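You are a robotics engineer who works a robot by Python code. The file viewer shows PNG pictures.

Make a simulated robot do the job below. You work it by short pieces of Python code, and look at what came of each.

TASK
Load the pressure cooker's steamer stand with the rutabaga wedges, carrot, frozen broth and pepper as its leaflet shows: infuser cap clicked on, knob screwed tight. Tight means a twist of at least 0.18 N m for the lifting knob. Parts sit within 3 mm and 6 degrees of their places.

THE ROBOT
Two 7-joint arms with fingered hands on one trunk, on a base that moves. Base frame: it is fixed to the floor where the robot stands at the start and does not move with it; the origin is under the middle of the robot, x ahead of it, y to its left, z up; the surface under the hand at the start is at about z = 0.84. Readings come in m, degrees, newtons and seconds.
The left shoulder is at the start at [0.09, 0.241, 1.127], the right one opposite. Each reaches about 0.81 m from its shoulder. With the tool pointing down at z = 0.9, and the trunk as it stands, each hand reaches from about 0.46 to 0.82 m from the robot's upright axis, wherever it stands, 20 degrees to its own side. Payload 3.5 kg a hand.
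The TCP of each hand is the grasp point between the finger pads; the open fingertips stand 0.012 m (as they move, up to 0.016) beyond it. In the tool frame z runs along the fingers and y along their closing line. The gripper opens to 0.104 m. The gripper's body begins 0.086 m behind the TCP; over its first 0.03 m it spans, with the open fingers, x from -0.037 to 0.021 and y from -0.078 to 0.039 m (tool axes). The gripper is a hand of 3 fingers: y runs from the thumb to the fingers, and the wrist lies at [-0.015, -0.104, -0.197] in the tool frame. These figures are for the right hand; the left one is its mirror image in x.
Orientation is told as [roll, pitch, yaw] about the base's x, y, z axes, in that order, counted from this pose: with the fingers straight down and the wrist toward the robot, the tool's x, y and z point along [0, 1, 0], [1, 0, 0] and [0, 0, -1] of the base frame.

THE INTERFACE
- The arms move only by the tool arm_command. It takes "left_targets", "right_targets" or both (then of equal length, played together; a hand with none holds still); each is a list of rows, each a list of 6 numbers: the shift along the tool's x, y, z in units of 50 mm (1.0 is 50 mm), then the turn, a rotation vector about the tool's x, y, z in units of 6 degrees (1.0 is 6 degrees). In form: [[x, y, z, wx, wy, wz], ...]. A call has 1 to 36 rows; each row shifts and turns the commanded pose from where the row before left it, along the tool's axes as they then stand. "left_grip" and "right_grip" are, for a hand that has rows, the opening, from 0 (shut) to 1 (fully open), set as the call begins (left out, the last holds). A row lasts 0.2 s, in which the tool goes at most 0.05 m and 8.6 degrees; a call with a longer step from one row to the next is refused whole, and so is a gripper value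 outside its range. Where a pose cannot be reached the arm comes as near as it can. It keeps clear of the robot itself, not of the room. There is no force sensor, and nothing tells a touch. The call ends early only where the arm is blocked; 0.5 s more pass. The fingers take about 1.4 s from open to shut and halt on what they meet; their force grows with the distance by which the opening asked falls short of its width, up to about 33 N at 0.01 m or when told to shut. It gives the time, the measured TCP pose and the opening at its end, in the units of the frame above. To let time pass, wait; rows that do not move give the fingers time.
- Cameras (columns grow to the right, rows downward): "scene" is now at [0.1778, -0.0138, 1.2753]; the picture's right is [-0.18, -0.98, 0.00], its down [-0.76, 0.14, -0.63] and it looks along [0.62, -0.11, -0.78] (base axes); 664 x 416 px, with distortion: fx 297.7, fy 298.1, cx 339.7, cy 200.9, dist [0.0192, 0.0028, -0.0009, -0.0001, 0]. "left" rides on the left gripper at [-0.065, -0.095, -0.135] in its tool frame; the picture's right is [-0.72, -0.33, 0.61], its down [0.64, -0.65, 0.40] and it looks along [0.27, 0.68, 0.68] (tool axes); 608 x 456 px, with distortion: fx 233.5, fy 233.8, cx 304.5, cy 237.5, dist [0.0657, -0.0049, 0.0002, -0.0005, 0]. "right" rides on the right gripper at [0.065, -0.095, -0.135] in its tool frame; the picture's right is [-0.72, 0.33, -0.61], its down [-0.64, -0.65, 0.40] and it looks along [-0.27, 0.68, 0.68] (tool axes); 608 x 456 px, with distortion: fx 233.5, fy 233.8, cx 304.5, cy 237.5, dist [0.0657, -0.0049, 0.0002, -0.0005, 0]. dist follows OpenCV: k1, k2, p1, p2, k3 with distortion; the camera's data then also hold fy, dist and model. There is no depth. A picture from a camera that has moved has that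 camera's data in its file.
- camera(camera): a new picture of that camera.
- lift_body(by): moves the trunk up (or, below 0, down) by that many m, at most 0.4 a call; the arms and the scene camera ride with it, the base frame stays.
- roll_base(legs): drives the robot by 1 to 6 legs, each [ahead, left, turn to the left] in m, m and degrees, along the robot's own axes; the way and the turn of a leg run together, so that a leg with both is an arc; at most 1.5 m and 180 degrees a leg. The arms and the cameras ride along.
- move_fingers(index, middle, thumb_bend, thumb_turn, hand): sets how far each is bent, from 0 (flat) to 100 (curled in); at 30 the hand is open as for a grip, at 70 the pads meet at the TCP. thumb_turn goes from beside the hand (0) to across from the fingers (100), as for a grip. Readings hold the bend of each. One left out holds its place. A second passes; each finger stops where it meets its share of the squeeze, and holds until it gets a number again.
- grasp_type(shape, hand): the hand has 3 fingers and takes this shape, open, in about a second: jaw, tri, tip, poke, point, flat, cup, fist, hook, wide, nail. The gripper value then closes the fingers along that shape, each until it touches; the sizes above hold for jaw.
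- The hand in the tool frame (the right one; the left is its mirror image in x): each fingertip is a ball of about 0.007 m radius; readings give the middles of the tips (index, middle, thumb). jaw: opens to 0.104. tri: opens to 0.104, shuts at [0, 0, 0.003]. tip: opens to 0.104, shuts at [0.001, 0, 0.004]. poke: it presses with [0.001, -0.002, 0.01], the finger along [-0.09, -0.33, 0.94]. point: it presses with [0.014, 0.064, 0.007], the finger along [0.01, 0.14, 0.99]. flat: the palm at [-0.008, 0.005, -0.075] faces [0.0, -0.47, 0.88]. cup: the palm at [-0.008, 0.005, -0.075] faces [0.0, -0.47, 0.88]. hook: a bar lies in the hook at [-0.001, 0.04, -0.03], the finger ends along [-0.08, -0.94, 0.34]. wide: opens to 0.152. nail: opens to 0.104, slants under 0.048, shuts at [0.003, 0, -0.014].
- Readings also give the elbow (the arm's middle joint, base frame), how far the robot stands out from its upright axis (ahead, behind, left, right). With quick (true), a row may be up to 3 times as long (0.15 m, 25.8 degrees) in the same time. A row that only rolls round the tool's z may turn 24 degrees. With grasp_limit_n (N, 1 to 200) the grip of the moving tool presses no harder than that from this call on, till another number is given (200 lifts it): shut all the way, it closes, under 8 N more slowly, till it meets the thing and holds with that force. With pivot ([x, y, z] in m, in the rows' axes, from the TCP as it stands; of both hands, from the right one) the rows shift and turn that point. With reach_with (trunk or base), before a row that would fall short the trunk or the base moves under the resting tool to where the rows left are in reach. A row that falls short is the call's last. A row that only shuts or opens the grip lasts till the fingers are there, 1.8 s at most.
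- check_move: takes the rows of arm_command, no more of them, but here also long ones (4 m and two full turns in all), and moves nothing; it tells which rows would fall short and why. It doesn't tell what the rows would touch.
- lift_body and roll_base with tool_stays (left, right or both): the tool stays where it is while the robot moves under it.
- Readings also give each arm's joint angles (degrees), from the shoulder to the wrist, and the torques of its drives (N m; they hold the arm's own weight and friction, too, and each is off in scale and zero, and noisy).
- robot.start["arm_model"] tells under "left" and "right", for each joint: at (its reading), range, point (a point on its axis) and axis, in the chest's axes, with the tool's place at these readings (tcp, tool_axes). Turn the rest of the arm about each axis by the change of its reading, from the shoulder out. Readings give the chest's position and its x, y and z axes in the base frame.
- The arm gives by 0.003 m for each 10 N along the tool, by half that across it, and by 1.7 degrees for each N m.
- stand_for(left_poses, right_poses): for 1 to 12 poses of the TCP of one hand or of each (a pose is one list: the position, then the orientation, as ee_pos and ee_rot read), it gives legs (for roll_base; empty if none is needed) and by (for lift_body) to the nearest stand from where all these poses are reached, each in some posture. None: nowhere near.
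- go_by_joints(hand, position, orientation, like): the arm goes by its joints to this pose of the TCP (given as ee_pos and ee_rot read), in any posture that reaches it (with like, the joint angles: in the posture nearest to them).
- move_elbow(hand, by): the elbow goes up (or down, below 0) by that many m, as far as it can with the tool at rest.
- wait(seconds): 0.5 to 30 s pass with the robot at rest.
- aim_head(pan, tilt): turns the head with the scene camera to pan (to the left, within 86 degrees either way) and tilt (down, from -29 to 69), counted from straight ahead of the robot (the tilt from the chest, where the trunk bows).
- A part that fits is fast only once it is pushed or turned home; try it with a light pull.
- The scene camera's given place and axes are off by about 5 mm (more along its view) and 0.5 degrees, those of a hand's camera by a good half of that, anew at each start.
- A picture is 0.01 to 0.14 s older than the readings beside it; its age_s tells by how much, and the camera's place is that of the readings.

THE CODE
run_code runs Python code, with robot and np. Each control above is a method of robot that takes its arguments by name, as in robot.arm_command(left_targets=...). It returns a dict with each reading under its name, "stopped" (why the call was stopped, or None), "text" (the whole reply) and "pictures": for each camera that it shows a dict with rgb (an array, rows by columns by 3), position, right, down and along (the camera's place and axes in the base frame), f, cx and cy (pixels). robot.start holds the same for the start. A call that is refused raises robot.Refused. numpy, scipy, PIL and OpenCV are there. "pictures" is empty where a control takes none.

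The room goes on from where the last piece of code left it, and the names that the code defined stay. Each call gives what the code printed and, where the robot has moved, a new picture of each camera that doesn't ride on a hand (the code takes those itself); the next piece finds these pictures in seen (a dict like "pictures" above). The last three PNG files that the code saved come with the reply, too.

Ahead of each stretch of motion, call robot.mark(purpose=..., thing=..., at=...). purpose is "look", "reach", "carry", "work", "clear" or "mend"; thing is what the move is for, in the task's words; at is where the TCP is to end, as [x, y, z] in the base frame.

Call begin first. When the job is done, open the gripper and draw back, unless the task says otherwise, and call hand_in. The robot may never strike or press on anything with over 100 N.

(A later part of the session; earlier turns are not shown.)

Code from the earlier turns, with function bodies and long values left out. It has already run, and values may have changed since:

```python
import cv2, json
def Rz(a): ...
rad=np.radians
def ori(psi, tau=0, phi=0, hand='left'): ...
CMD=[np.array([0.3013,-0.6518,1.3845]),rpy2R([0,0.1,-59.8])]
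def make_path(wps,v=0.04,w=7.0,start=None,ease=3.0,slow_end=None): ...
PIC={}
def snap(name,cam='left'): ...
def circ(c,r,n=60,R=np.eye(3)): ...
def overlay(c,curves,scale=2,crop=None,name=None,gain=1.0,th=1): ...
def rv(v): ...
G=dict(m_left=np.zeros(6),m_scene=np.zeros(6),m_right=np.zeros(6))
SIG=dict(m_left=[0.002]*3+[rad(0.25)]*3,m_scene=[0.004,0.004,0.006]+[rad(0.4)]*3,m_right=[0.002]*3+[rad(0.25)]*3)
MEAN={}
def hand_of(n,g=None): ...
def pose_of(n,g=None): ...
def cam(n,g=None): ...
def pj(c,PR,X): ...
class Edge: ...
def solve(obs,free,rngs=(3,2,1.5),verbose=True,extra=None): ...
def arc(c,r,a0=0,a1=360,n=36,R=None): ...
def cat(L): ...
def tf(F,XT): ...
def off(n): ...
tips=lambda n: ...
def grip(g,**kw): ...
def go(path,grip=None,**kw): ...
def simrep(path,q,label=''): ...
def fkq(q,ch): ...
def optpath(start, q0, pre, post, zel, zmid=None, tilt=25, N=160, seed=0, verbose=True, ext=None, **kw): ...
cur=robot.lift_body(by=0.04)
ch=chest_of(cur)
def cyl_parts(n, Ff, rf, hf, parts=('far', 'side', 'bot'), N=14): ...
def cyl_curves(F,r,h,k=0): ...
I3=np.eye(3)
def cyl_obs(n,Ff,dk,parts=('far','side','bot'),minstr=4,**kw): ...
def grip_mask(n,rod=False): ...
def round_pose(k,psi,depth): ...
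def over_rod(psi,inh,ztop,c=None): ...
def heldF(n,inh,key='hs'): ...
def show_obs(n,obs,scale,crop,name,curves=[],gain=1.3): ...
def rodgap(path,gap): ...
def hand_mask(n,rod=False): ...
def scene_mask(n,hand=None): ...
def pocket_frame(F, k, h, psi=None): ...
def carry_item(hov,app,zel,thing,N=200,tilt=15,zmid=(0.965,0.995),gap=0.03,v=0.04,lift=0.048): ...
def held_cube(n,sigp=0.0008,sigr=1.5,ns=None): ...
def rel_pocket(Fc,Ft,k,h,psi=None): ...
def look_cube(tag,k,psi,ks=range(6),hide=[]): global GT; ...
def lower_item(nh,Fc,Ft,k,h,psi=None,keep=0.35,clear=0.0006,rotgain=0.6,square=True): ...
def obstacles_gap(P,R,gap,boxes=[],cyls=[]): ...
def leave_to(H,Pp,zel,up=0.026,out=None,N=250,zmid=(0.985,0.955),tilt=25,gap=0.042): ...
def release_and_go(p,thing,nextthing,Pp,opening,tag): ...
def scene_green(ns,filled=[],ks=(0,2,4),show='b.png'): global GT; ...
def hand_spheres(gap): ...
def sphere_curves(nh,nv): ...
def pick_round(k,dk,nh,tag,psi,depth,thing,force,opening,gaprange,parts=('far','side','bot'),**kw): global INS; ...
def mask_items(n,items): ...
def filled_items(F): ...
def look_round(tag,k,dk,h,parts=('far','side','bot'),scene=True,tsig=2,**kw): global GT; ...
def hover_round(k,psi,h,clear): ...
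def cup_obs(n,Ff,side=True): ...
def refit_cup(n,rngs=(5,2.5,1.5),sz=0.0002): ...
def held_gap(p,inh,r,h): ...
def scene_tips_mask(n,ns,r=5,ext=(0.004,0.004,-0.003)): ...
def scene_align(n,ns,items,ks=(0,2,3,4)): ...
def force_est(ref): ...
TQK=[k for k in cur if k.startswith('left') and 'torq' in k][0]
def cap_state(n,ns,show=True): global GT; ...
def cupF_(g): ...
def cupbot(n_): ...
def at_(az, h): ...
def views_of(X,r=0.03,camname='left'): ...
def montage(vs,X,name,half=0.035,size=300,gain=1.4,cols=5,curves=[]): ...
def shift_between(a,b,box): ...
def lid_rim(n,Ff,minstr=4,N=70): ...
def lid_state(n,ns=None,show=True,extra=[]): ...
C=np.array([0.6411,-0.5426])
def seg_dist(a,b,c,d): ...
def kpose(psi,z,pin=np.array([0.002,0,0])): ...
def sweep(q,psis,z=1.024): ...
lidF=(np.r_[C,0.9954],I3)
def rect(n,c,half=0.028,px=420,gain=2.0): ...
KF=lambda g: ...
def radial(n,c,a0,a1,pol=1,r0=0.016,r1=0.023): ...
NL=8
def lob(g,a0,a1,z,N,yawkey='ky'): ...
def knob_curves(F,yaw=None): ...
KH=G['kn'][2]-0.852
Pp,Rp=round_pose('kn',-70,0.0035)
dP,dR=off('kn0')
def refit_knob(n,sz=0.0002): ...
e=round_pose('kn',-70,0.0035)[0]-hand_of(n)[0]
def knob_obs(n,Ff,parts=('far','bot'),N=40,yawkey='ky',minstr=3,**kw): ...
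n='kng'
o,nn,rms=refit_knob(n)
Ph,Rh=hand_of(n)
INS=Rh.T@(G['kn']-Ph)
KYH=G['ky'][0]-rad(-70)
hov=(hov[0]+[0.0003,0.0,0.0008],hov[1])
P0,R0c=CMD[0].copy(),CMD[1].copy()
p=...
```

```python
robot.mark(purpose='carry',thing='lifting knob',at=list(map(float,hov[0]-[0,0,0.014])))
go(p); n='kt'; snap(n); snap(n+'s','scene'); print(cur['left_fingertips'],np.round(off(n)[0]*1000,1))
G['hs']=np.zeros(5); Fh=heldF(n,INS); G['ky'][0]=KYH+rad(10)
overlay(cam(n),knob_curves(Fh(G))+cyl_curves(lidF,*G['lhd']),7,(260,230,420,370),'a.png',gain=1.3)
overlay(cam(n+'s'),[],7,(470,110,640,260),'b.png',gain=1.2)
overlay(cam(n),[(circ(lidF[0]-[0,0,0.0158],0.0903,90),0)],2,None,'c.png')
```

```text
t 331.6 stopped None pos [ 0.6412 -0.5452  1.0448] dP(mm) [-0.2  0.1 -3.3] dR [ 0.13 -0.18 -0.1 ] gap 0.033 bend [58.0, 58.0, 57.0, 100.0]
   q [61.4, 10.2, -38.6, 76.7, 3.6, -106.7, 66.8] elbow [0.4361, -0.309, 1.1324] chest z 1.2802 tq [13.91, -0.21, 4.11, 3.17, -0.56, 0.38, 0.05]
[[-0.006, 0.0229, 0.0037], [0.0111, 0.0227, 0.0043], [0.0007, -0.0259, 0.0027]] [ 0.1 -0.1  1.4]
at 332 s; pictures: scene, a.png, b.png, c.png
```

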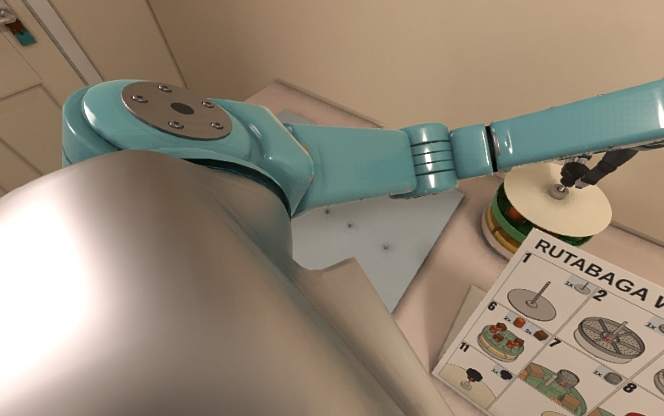

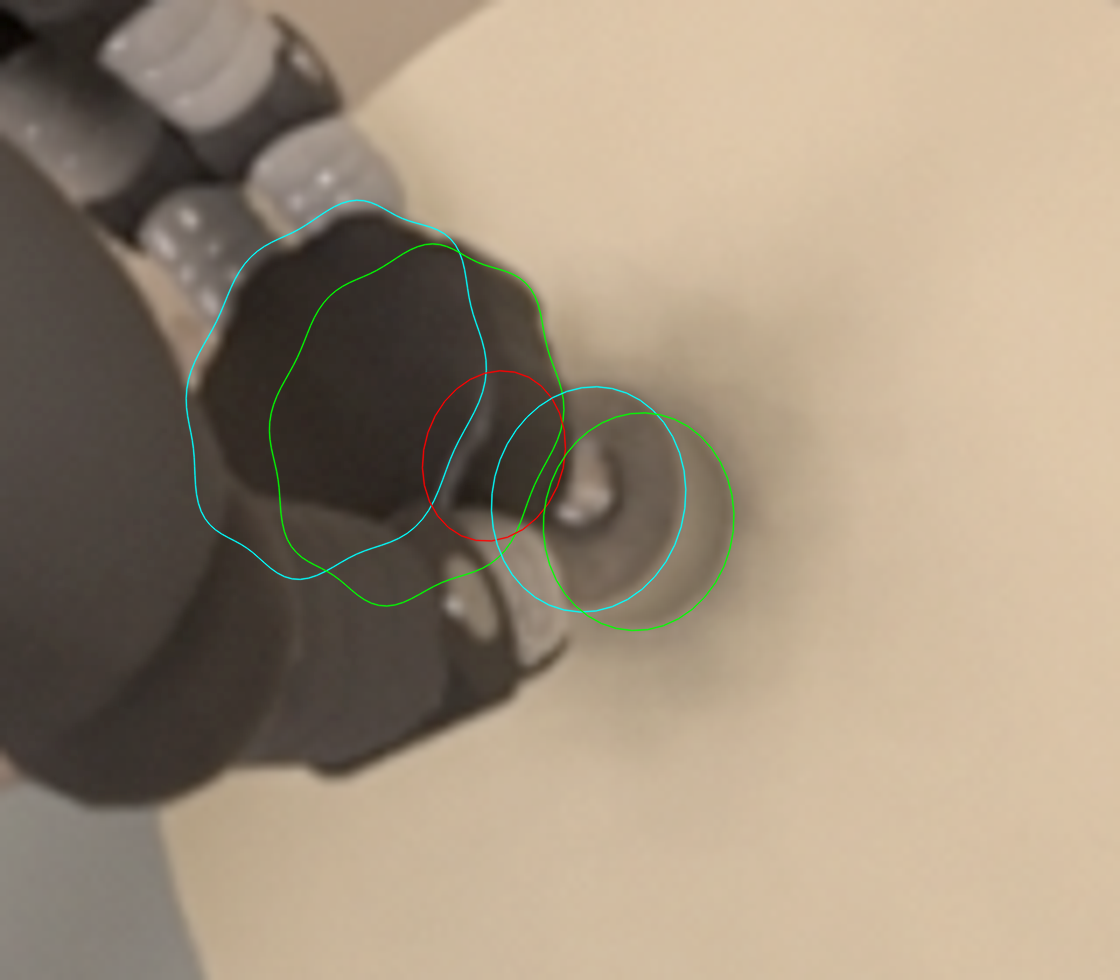

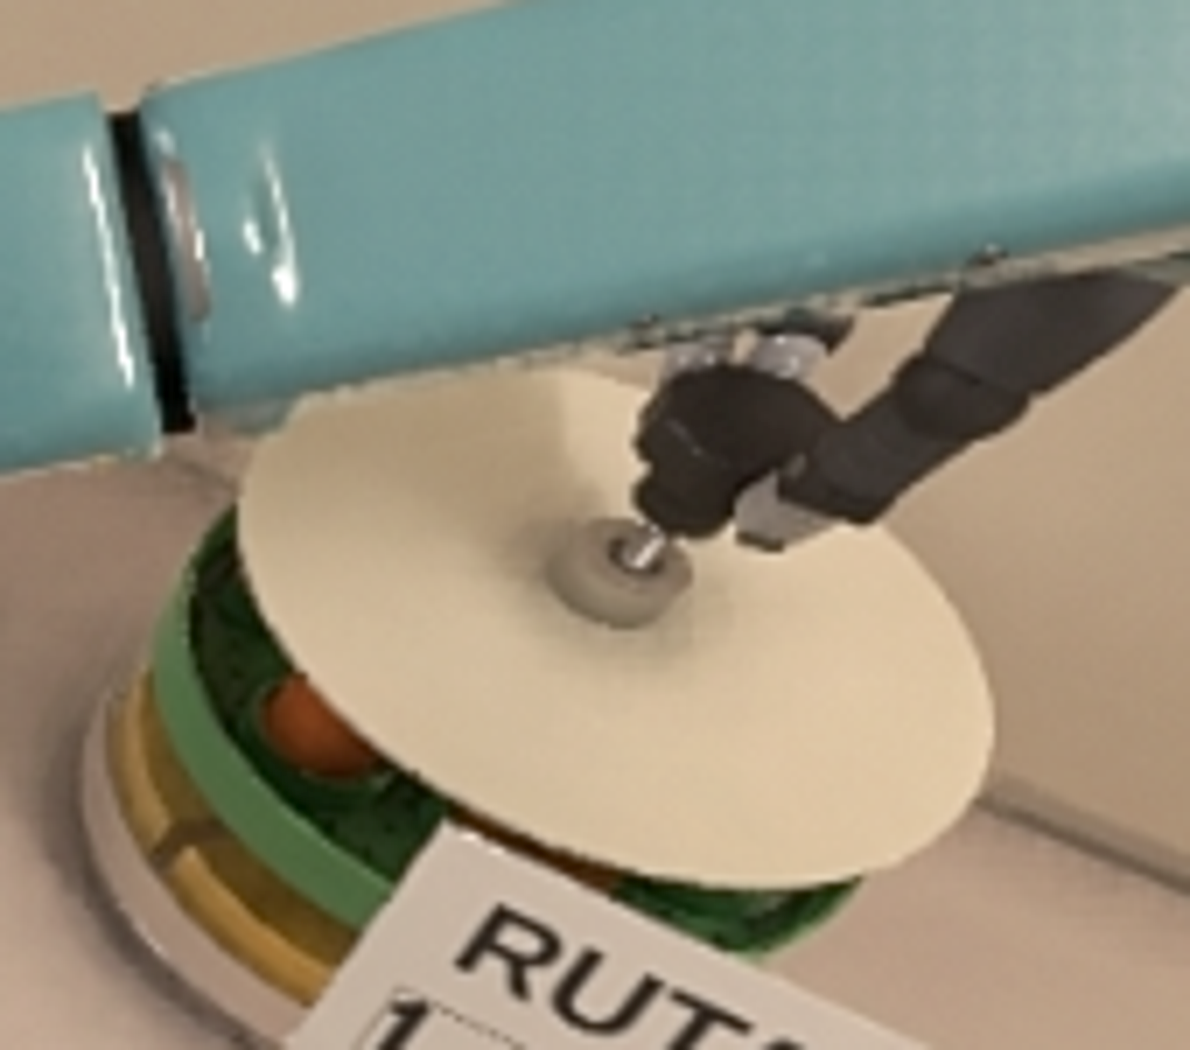

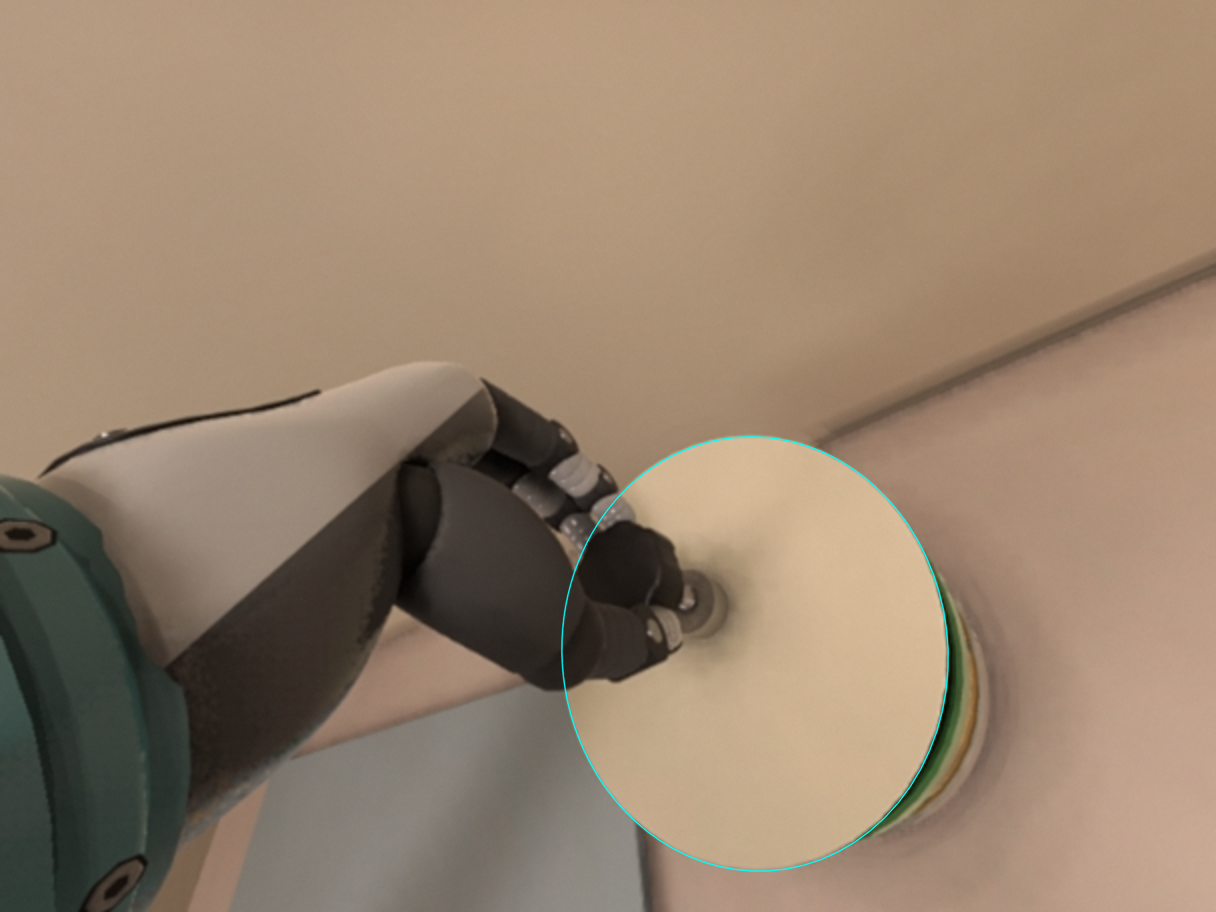

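```python
G['lf']=np.r_[C,0.9954,0,0]; MEAN['lf']=G['lf'].copy(); SIG['lf']=[0.001,0.001,0.0007,0.02,0.02]
LF=lambda g:(g['lf'][:3],rv([g['lf'][3],g['lf'][4],0]))
def lid_obs(n,rim=True): return ([lid_rim(n,LF)] if rim else [])+cyl_obs(n,LF,'lhd',minstr=3,pol=-1)
hand_mask('lvr'); mh=PIC['lvr']['mask'].copy(); grip_mask('lvr'); near=np.zeros_like(mh); cv2.circle(near,(312,285),40,1,-1); PIC['lvr']['mask']=np.where(near>0,PIC['lvr']['mask'],mh).astype(mh.dtype)
cv2.circle(PIC['lvr']['mask'],(296,281),6,0,-1)
scene_mask('kn0s'); cv2.circle(PIC['kn0s']['mask'],(564,185),3,0,-1)
SIG['rod']=[0.0005,0.0005,1e-5]; G['rod']=np.r_[C,0.899]; MEAN['rod']=G['rod'].copy()
o=lid_obs('lvr')+lid_obs('kn0s'); solve(o,['lf','d_lvr','d_kn0s'],rngs=(2.5,1.5,1.2),verbose=True)
print(G['lf'],np.degrees(G['lf'][3:]))
show_obs('lvr',o,12,(275,250,355,330),'c.png',[(circ(np.r_[C,1.0085],0.004),4),(circ(np.r_[C,0.9954],0.004),4),(circ(G['lf'][:3],0.0058),0)],gain=1.4)
def knob_state(n,show=True,arm_mask=None,prior=(0.002,5)):
    ns=n+'s'; Fh=heldF(n,INS); SIG['hs']=[prior[0]]*3+[rad(prior[1])]*2; MEAN['ky']=G['ky'].copy()
    # lid as the landmark
    hand_mask(n); mask_items(n,[(Fh(G),-0.023,0.016),((Fh(G)[0]-[0,0,0.016],I3),-0.012,0.018)]); ol=lid_obs(n); solve(ol,['d_'+n],rngs=(3,1.5,1.2),verbose=False)
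    scene_mask(ns,n); mask_items(ns,[(Fh(G),-0.023,0.016),((Fh(G)[0]-[0,0,0.016],I3),-0.012,0.018)])
    pts=fkq(np.array(PIC[n]['state']['left_joint angles']),ch)[2]; PR=pose_of(ns)
    for X in pts[3]+np.linspace(0,1,12)[:,None]*(pts[5]-pts[3]):
        u=pj(PIC[ns],PR,X)[0]; cv2.circle(PIC[ns]['mask'],(int(u[0]),int(u[1])),int(0.048*298/((X-PR[0])@PR[1])[2]),0,-1)
    ol2=lid_obs(ns); solve(ol2,['d_'+ns],rngs=(2.5,1.5,1.2),verbose=False)
    print('cam shifts',np.round(G['d_'+n][:3]*1000,1),np.round(G['d_'+ns][:3]*1000,1),[(len(r_),round(float(np.sqrt(np.mean(r_**2))*x.sig),2)) for x in ol+ol2 for r_ in [x.res(G,pose_of(x.n))] if len(r_)])
    grip_mask(n); scene_tips_mask(n,ns,r=4,ext=(0.002,0.002,-0.004))
    G['std']=np.array([G['kst'][0],KH])
    ok_=knob_obs(n,Fh,('far','bot','stem'))+knob_obs(ns,Fh,('far',),N=20)+[Edge(ns,cyl_parts(ns,Fh,lambda g:g['kst'][0],lambda g:KH,('bot',),N=18),name='stem',minstr=3,sig=0.4,pol=-1)]
    solve(ok_,['hs','ky'],rngs=(3,2,1.5),verbose=True); Fc=Fh(G); bot=Fc[0]-KH*Fc[1][:,2]
    print('slip',np.round(G['hs'][:3]*1000,1),'tilt',np.degrees(G['hs'][3:]).round(1),'top',np.round(Fc[0],4),'bottom',np.round(bot,4),'vs rod',np.round((bot[:2]-C)*1000,1),'lobe yaw %.1f'%np.degrees(G['ky'][0]),'off',np.round(off(n)[0]*1000,1))
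    if show:
        rodc=[(np.array([np.r_[C,0.9954],np.r_[C,1.0085]]),4)]
        show_obs(n,ok_+ol,8,(270,240,390,350),'a.png',knob_curves(Fc)+rodc,gain=1.5); show_obs(ns,ok_+ol2,16,(540,150,605,210),'b.png',knob_curves(Fc)+rodc,gain=1.3)
    return Fc,bot
G['kst']=np.array([0.0102]); Fc,bot=knob_state('kt')
```

```text
lvr/lidrim:50,0.22 lvr/lhd:11,0.59 kn0s/lidrim:67,0.17 kn0s/lhd:28,0.30
lf [ 0.641  -0.5424  0.9952 -0.003  -0.0036] +- [0.0004 0.0004 0.0004 0.0022 0.0019]
d_lvr [ 0.1 -0.1  0. ] [ 0.02  0.   -0.  ] +- [0.4 0.4 0.4] [0.06 0.06 0.06]
d_kn0s [-0.4  0.3  0.2] [-0.04  0.01  0.01] +- [0.8 0.8 0.8] [0.08 0.07 0.08]
[ 0.641  -0.5424  0.9952 -0.003  -0.0036] [-0.1745 -0.2089]
cam shifts [-0.5  0.  -0.1] [ 0.1  0.1 -0.1] [(53, 0.25), (18, 0.58), (38, 0.19), (28, 0.19)]
kt/knob:43,0.23 kts/knob:6,0.19 kts/stem:12,0.19
hs [ 0.0001 -0.0006  0.0004 -0.0007  0.0237] +- [0.0002 0.0003 0.0003 0.0123 0.0198]
ky [1.1643] +- [0.0224]
slip [ 0.1 -0.6  0.4] tilt [-0.   1.4] top [ 0.6402 -0.5425  1.0485] bottom [ 0.6394 -0.5426  1.0163] vs rod [-1.7  0. ] lobe yaw 66.7 off [ 0.6 -0.1  1.6]
at 332 s; pictures: c.png, a.png, b.png
```

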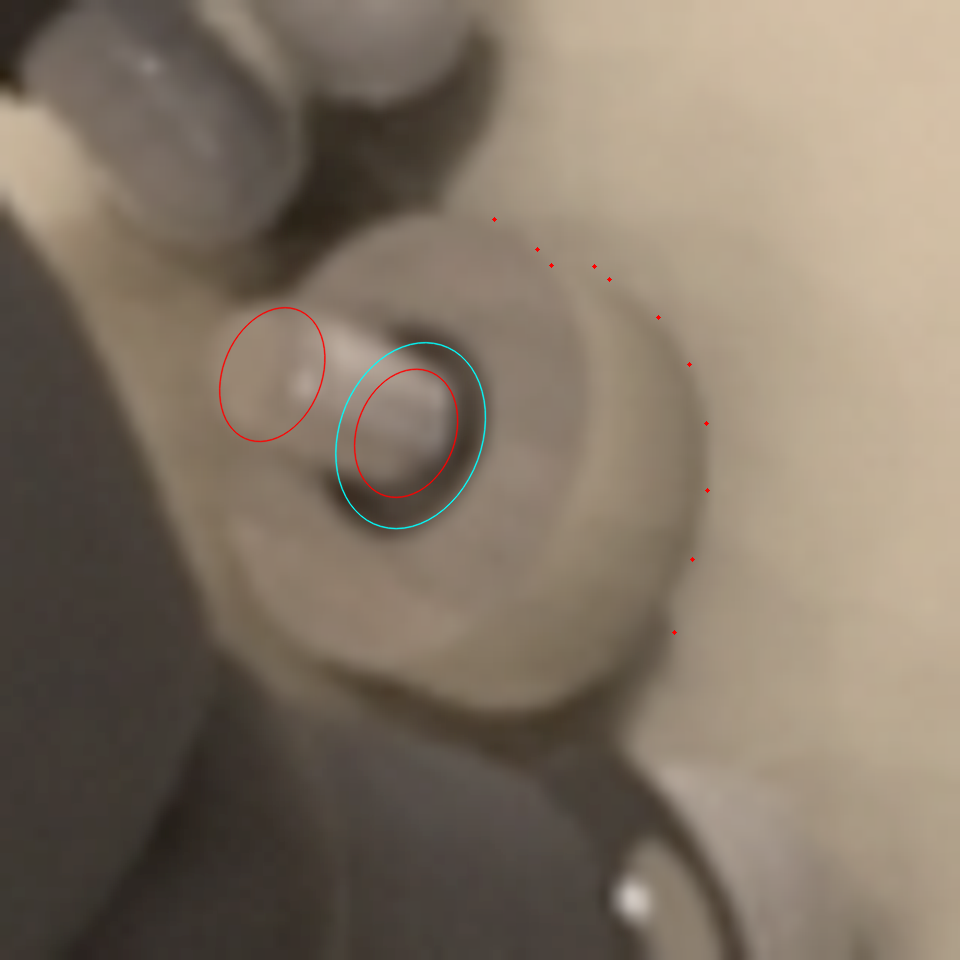

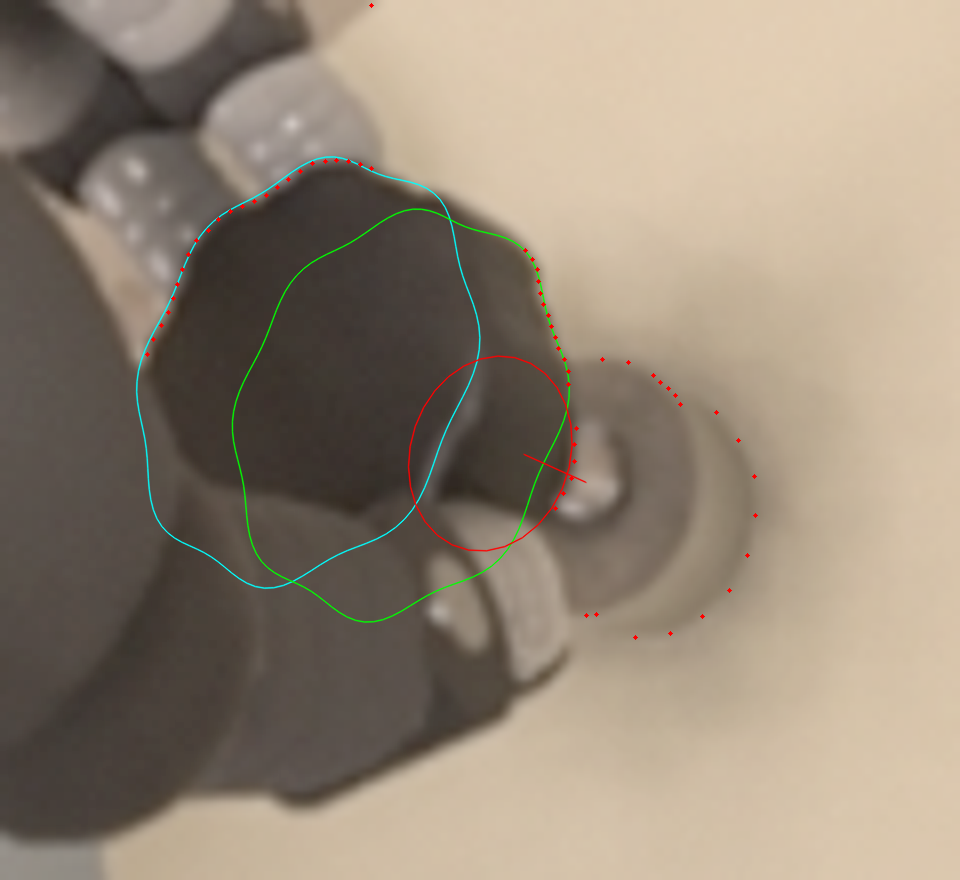

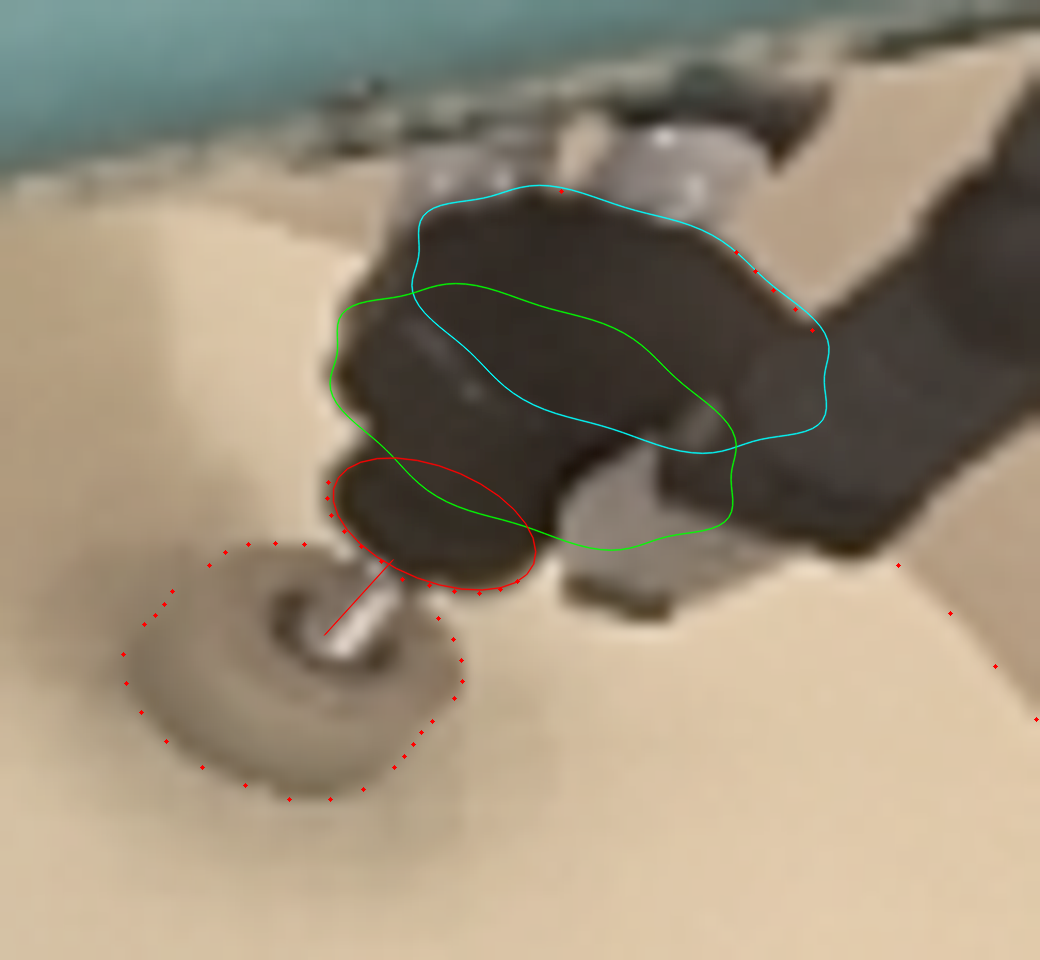

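```python
G['kst']=np.array([0.0106]); Fc,bot=knob_state('kt',show=False); n='kt'
Ph,Rh=hand_of(n); Q=rv(0.7*np.cross(Fc[1][:,2],[0,0,1.0])); tq0=np.array(cur[TQK])
tg=CMD[0]+np.r_[C-bot[:2],0]+(Q-np.eye(3))@(Ph-bot)
print(np.round((tg-CMD[0])*1000,1))
go(make_path([(tg+[0,0,1.0108-bot[2]],Q@CMD[1]),(tg+[0,0,1.0058-bot[2]],Q@CMD[1])],v=0.003,ease=1.5)); n='ku'; snap(n); snap(n+'s','scene'); print(force_est(tq0))
Fc,bot=knob_state(n)
```

```text
cam shifts [-0.5 -0.  -0.1] [ 0.1  0.1 -0.2] [(53, 0.25), (18, 0.6), (38, 0.19), (28, 0.2)]
kt/knob:43,0.18 kts/knob:6,0.13 kts/stem:12,0.12
hs [ 0.     -0.0008  0.0003  0.0073  0.0069] +- [0.0002 0.0003 0.0003 0.0122 0.0188]
ky [1.1596] +- [0.0217]
slip [ 0.  -0.8  0.3] tilt [0.4 0.4] top [ 0.64   -0.5426  1.0486] bottom [ 0.6397 -0.5424  1.0164] vs rod [-1.4  0.2] lobe yaw 66.4 off [ 0.6 -0.1  1.6]
[ 1.2 -0.   0. ]
t 333.0 stopped None pos [ 0.6413 -0.5452  1.0347] dP(mm) [-1.3  0.1 -2.8] dR [ 0.35 -0.02 -0.1 ] gap 0.0326 bend [57.0, 57.0, 56.0, 100.0]
   q [60.4, 10.2, -38.7, 76.0, 3.2, -105.2, 67.3] elbow [0.4333, -0.3049, 1.1299] chest z 1.2802 tq [13.52, -0.38, 3.82, 3.36, -0.56, 0.37, 0.12]
(array([0.6, 0.1, 0.4]), array([-0.39, -0.17, -0.29,  0.19,  0.  , -0.01,  0.07]))
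cam shifts [-0.1 -0.6  0.7] [0.1 0.  0. ] [(54, 0.31), (10, 0.54), (36, 0.18), (22, 0.6)]
ku/knob:42,0.42 kus/knob:7,0.09 kus/stem:12,0.17
hs [-0.0006 -0.0006  0.0004  0.0139  0.0105] +- [0.0002 0.0003 0.0003 0.0135 0.0219]
ky [1.1751] +- [0.024]
slip [-0.6 -0.6  0.4] tilt [0.8 0.6] top [ 0.6414 -0.544   1.0376] bottom [ 0.6411 -0.5436  1.0054] vs rod [-0. -1.] lobe yaw 67.3 off [0.7 0.7 1.9]
at 333 s; pictures: scene, a.png, b.png
```

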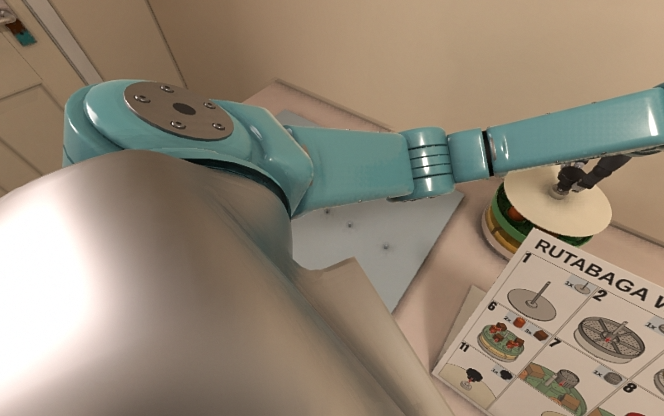

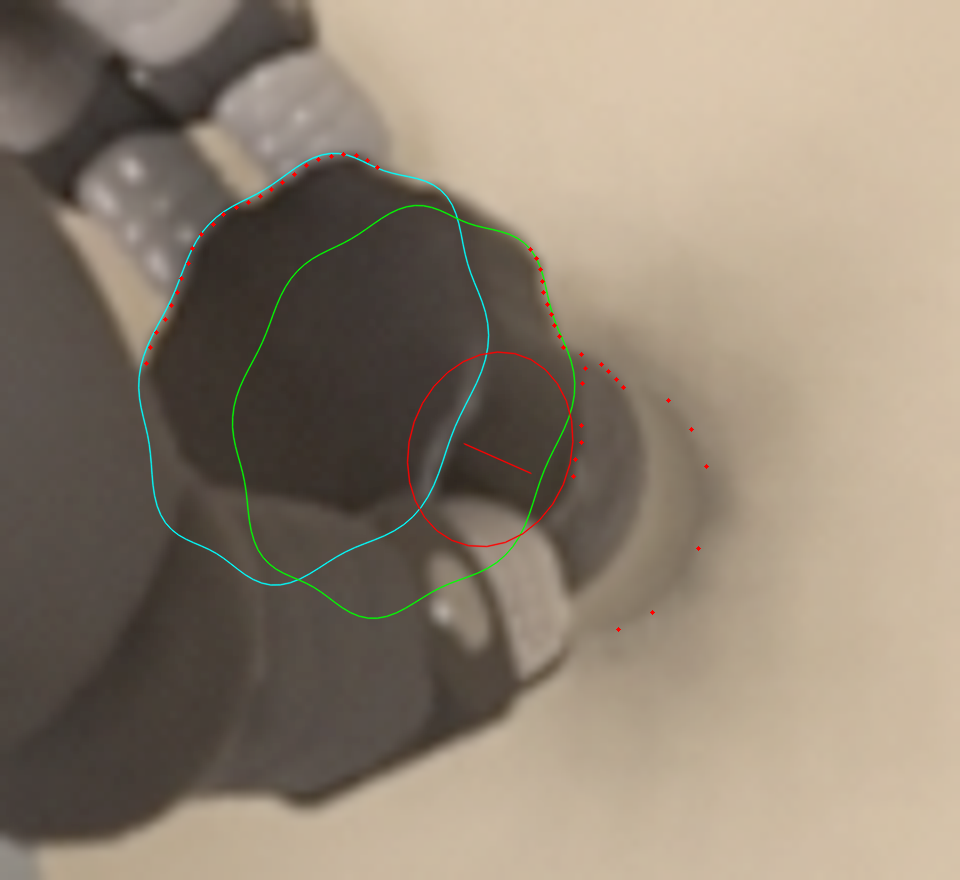

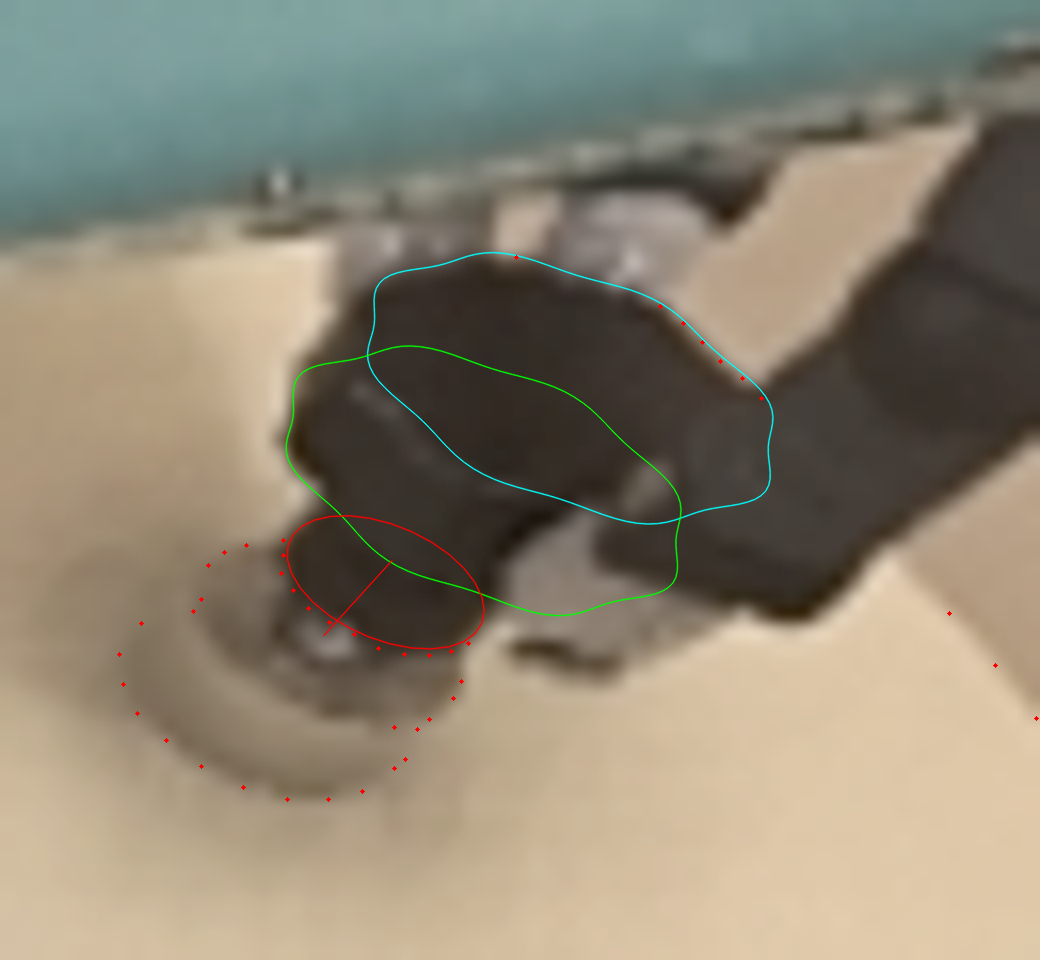

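```python
for i,dz in enumerate((0.0045,0.0035,0.003)):
    go(make_path([(CMD[0]+[0,0.0003 if i==0 else 0,-dz],CMD[1])],v=0.0025,ease=1.0)); f_=force_est(tq0); n='kv%d'%i; snap(n); print(f_,np.round(off(n)[0]*1000,1))
    if f_[0][2]>2.2 or off(n)[0][2]<0.0003: break
snap(n+'s','scene'); Fc,bot=knob_state(n)
```

```text
t 333.8 stopped None pos [ 0.6416 -0.545   1.0307] dP(mm) [-1.   0.  -2.3] dR [ 0.35 -0.02 -0.1 ] gap 0.0326 bend [57.0, 57.0, 56.0, 100.0]
   q [60.0, 10.2, -38.8, 75.9, 3.0, -104.7, 67.4] elbow [0.4327, -0.307, 1.1303] chest z 1.2802 tq [12.98, -0.18, 4.03, 3.68, -0.61, 0.5, 0.06]
(array([ 0.6, -0.1,  0.8]), array([-0.93,  0.03, -0.08,  0.51, -0.05,  0.12,  0.01])) [0.1 0.2 1.4]
t 334.9 stopped None pos [ 0.6423 -0.5448  1.0301] dP(mm) [-0.3  0.2  0.6] dR [ 0.05 -0.07 -0.1 ] gap 0.0334 bend [58.0, 58.0, 56.0, 100.0]
   q [59.9, 10.2, -38.7, 75.8, 3.0, -104.4, 67.4] elbow [0.4311, -0.3068, 1.1308] chest z 1.2816 tq [11.28, 0.23, 3.25, 1.99, -0.34, 0.21, -0.01]
(array([-0.6, -0.1,  4.8]), array([-2.63,  0.44, -0.86, -1.18,  0.22, -0.17, -0.06])) [-0.2  0.2 -0.6]
cam shifts [-0.6 -0.5  0.6] [ 0.2 -0.   0. ] [(54, 0.31), (7, 0.18), (35, 0.18), (16, 0.45)]
kv1/knob:40,0.32 kv1s/knob:6,0.16 kv1s/stem:7,0.73
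hs [-0.0006 -0.0011 -0.0001  0.0153  0.0197] +- [0.0003 0.0003 0.0004 0.014  0.0229]
ky [1.1849] +- [0.0256]
slip [-0.6 -1.1 -0.1] tilt [0.9 1.1] top [ 0.6412 -0.5438  1.0332] bottom [ 0.6406 -0.5433  1.001 ] vs rod [-0.5 -0.7] lobe yaw 67.9 off [ 0.4  0.7 -1.2]
at 335 s; pictures: scene, a.png, b.png
```

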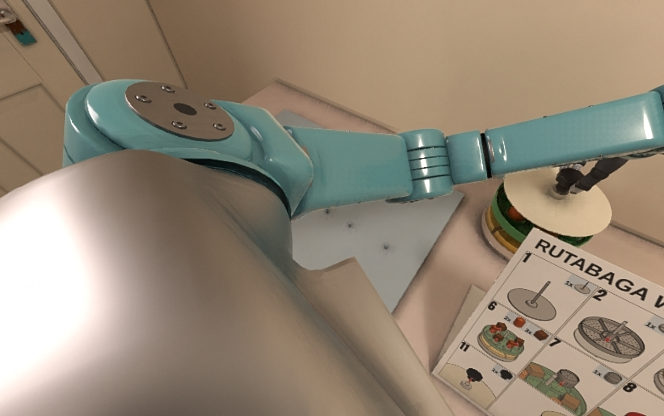

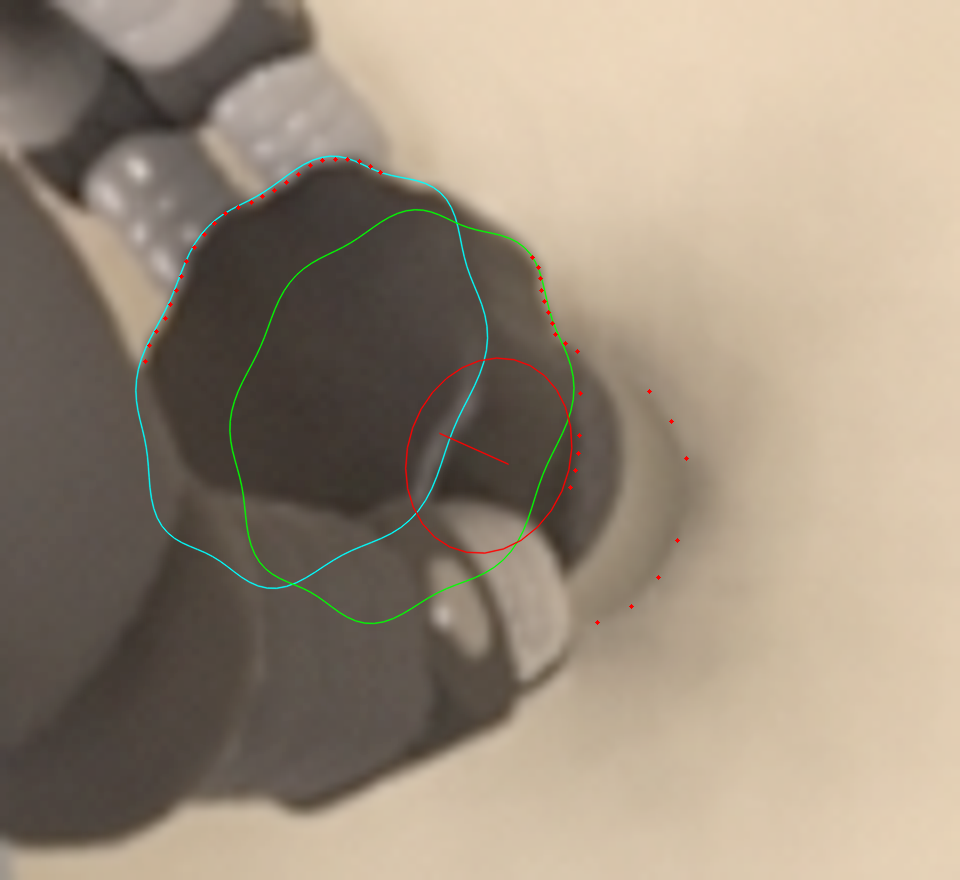

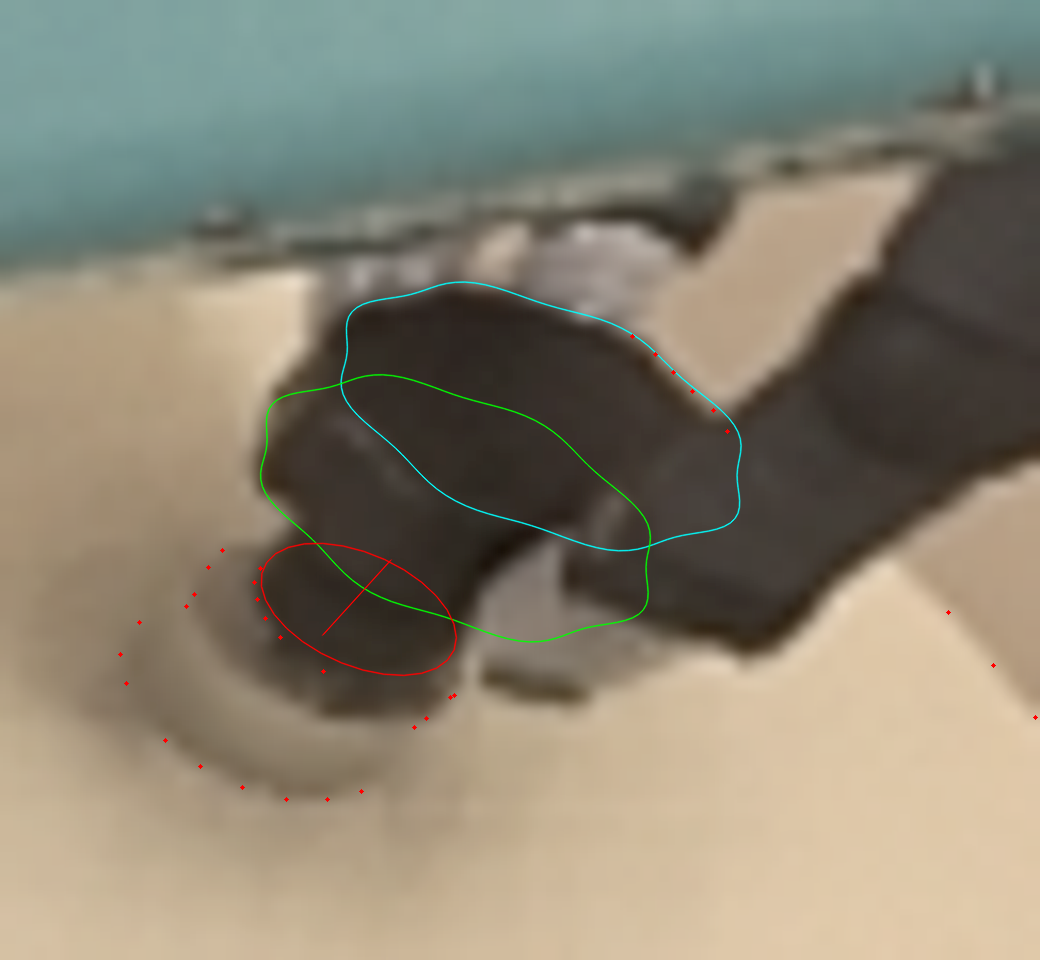

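```python
AX=np.array([0.6417,-0.5427])
def yaw_of(R): return np.degrees(np.arctan2(R[1,1],R[0,1]))
def turn_path(dpsi,dz=0.0,w=7.5,ease=2.5,ax=None,dxy=(0,0)):
    ax=AX if ax is None else ax; P0,R0c=CMD[0].copy(),CMD[1].copy(); L=abs(dpsi)/w; e=min(ease,np.sqrt(L*ease)); nrow=max(1,int(np.ceil(L+e)))
    tt=np.linspace(0,nrow,2001); sp=np.minimum(1,np.minimum(tt,nrow-tt)/max(min(e,nrow/2),1e-6)); cum=np.r_[0,np.cumsum((sp[1:]+sp[:-1])/2)]; cum/=cum[-1]
    out=[]; a=np.r_[ax,0]
    for s in np.interp(np.arange(1,nrow+1),tt,cum):
        Q=Rz(rad(dpsi*s)); out.append((a+Q@(P0-a)+np.r_[dxy,dz]*s,Q@R0c))
    return out
print('yaw',yaw_of(CMD[1]),'axis in hand',CMD[1].T@(np.r_[AX,1.033]-CMD[0]))
p=turn_path(-128,-0.0012); simrep(p,cur['left_joint angles'],'stroke 1')
robot.mark(purpose='work',thing='lifting knob',at=list(map(float,p[-1][0])))
go(p); n='w1'; snap(n); snap(n+'s','scene'); print(cur['left_fingertips'])
G['ky'][0]-=rad(128); Fc,bot=knob_state(n)
print('wedge gap',shift_between('kv1s','w1s',(488,224,501,239)),'leaflet',shift_between('kv1s','w1s',(520,245,560,275)))
```

```text
yaw 10.000656519863913 axis in hand [ 0.0024 -0.0005 -0.0035]
stroke 1 20 rows end [ 76.  16. -37.  33.  76. -91. -77.] margin 10 (j6) err 0.000 arm-leaflet 0.094 hand-leaflet 0.119 elbow zmin 1.12 elbow r 0.40 min|j6| 76
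t 339.1 stopped None pos [ 0.6393 -0.5404  1.0307] dP(mm) [-0.   1.6  2.4] dR [-0.08  0.23  0.3 ] gap 0.0341 bend [58.0, 58.0, 56.0, 100.0]
   q [76.6, 15.4, -36.3, 32.3, 76.2, -90.5, -76.9] elbow [0.471, -0.3005, 1.2114] chest z 1.2787 tq [12.86, -0.54, 2.22, 2.24, 0.21, 0.16, -0.05]
[[-0.0062, 0.0233, 0.0039], [0.0103, 0.0232, 0.0044], [-0.001, -0.0258, 0.0037]]
cam shifts [-0.1 -0.9  0.9] [-0.2  0.1  0.4] [(53, 0.19), (9, 0.72), (51, 0.16), (17, 0.61)]
w1/knob:41,0.17 w1s/knob:19,0.13 w1s/stem:6,0.43
hs [-0.0005 -0.0002 -0.0003  0.0349 -0.0249] +- [0.0001 0.0003 0.0002 0.0142 0.0166]
ky [-1.0429] +- [0.022]
slip [-0.5 -0.2 -0.3] tilt [ 2.  -1.4] top [ 0.6405 -0.5438  1.0328] bottom [ 0.6413 -0.5427  1.0006] vs rod [ 0.2 -0.1] lobe yaw -59.8 off [ 0.5  0.6 -1.8]
wedge gap (array([ 0.19, -0.26], dtype=float32), 0.977) leaflet (array([ 0.33, -0.21], dtype=float32), 0.991)
at 339 s; pictures: scene, a.png, b.png
```

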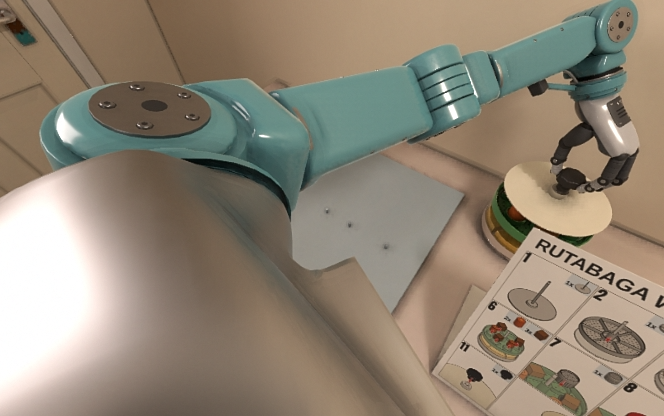

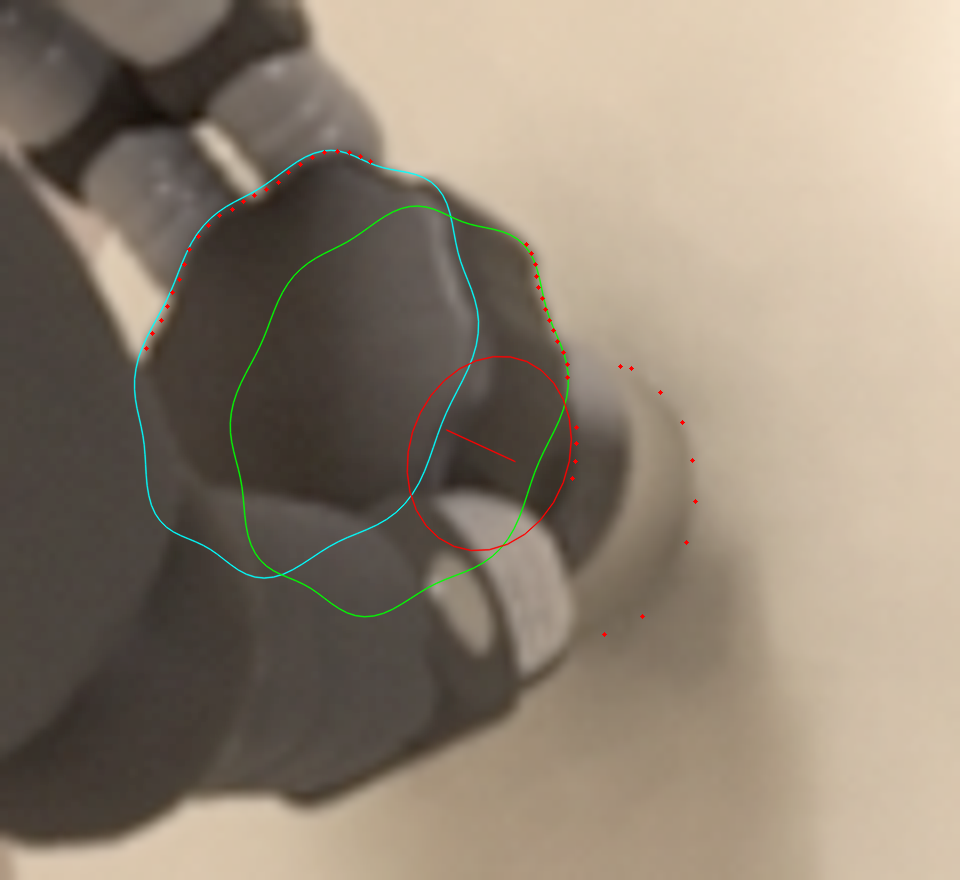

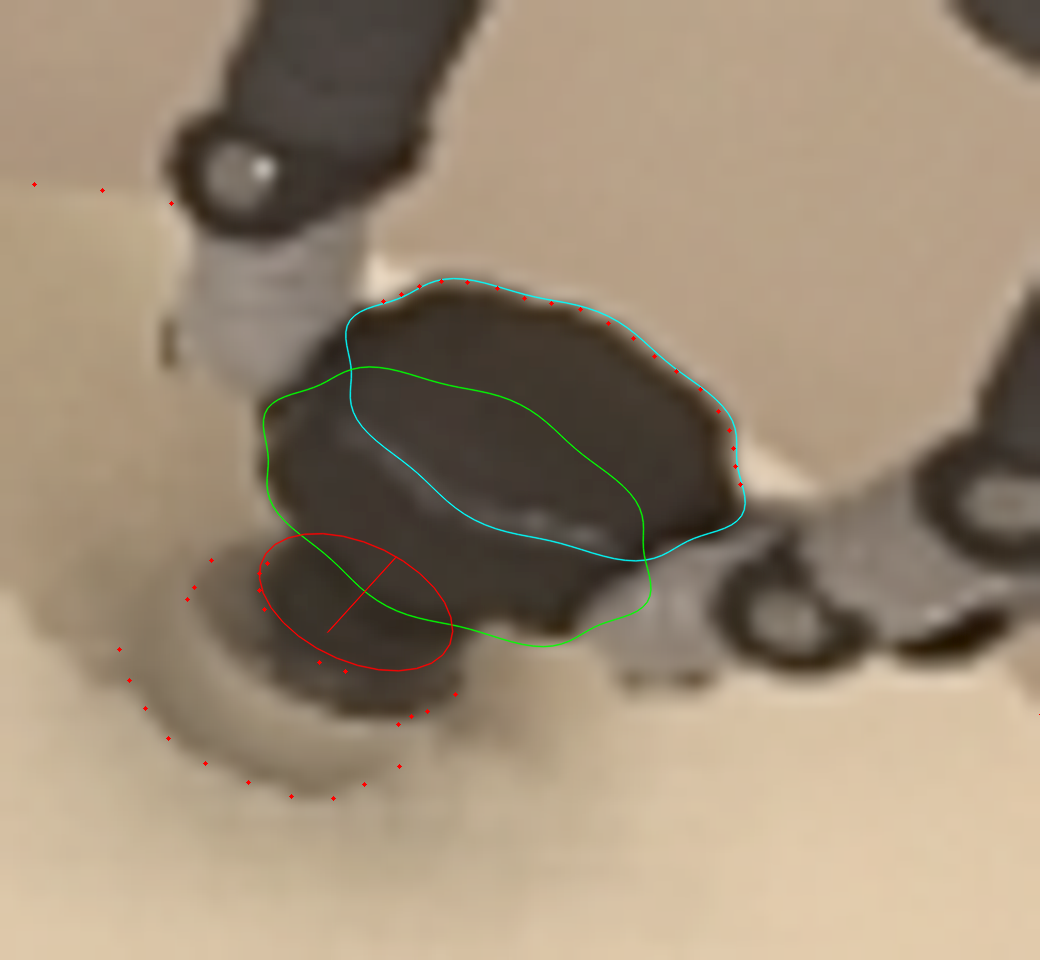

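```python
def hold_row(): return [(CMD[0].copy(),CMD[1].copy())]
def back(to,dz,tag,opening=0.50):
    p=turn_path(to-yaw_of(CMD[1]),dz,w=8.2); simrep(p,cur['left_joint angles'],'back')
    robot.mark(purpose='reach',thing='lifting knob',at=list(map(float,p[-1][0])))
    go(hold_row()+p,grip=opening,grasp_limit_n=200); snap(tag); snap(tag+'s','scene')
def knob_free(n,show=False,fix=None):
    # the knob standing on the rod: its height, centre and lobe phase, with the lid as the landmark
    top=np.r_[C,G['kn'][2]]; hand_mask(n); mask_items(n,[((top,I3),-0.023,0.016),((top-[0,0,0.016],I3),-0.012,0.018)]); ol=[lid_rim(n,LF)]; solve(ol,['d_'+n],rngs=(3,1.5,1.2),verbose=False)
    grip_mask(n); SIG['kn']=[0.0006,0.0006,0.003]; MEAN['kn']=top.copy(); G['kn']=top.copy(); best=None; y0=G['ky'][0]
    for dy in (0,-15,15):
        G['kn']=top.copy(); G['ky'][0]=y0+rad(dy); MEAN['ky']=G['ky'].copy(); o=knob_obs(n,KF); solve(o,['kn','ky'],rngs=(3,2,1.5),verbose=False); r_=o[0].res(G,pose_of(n))*0.4; rms=np.sqrt(np.mean(r_**2))
        if best is None or rms<best[0]-0.02: best=(rms,G['kn'].copy(),G['ky'].copy(),len(r_),o)
    SIG.pop('kn'); G['kn'],G['ky']=best[1],best[2]
    print(n,'knob top',np.round(G['kn'],4),'lobe yaw %.1f'%np.degrees(G['ky'][0]),'rms %.2f n %d'%(best[0],best[3]),'cam shift',np.round(G['d_'+n][:3]*1000,1))
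    if show: show_obs(n,best[4],8,(265,235,385,345),show,knob_curves(KF(G)),gain=1.5)
G['kn']=np.r_[C,1.0328]; knob_free('w1'); ky1=G['ky'][0]; G['ky'][0]=rad(67.9); knob_free('kv1'); G['ky'][0]=ky1
back(14,0.002,'b1'); knob_free('b1','a.png'); print(np.round(off('b1')[0]*1000,1))
overlay(cam('b1s'),[],16,(540,150,605,210),'b.png',gain=1.3)
```

```text
w1 knob top [ 0.6409 -0.5433  1.0327] lobe yaw -61.0 rms 0.26 n 37 cam shift [-0.1 -0.9  0.9]
kv1 knob top [ 0.6413 -0.5435  1.0329] lobe yaw 66.8 rms 0.43 n 36 cam shift [-0.6 -0.5  0.7]
back 19 rows end [  61.   10.  -40.   74.    3. -106.   71.] margin 8 (j6) err 0.000 arm-leaflet 0.092 hand-leaflet 0.119 elbow zmin 1.12 elbow r 0.40 min|j6| 76
t 344.4 stopped None pos [ 0.6429 -0.5453  1.0283] dP(mm) [ 0.2 -0.3 -2. ] dR [-0.28  0.06  0.1 ] gap 0.0494 bend [50.0, 50.0, 52.0, 100.0]
   q [61.2, 10.2, -40.6, 74.0, 3.8, -105.7, 72.4] elbow [0.4342, -0.3123, 1.1321] chest z 1.2789 tq [13.85, -0.96, 4.45, 3.02, -0.53, 0.2, 0.05]
b1 knob top [ 0.6414 -0.5432  1.0323] lobe yaw -61.5 rms 0.30 n 35 cam shift [-0.9 -1.   0.2]
[-0.   0.5  2.2]
at 344 s; pictures: scene, a.png, b.png
```

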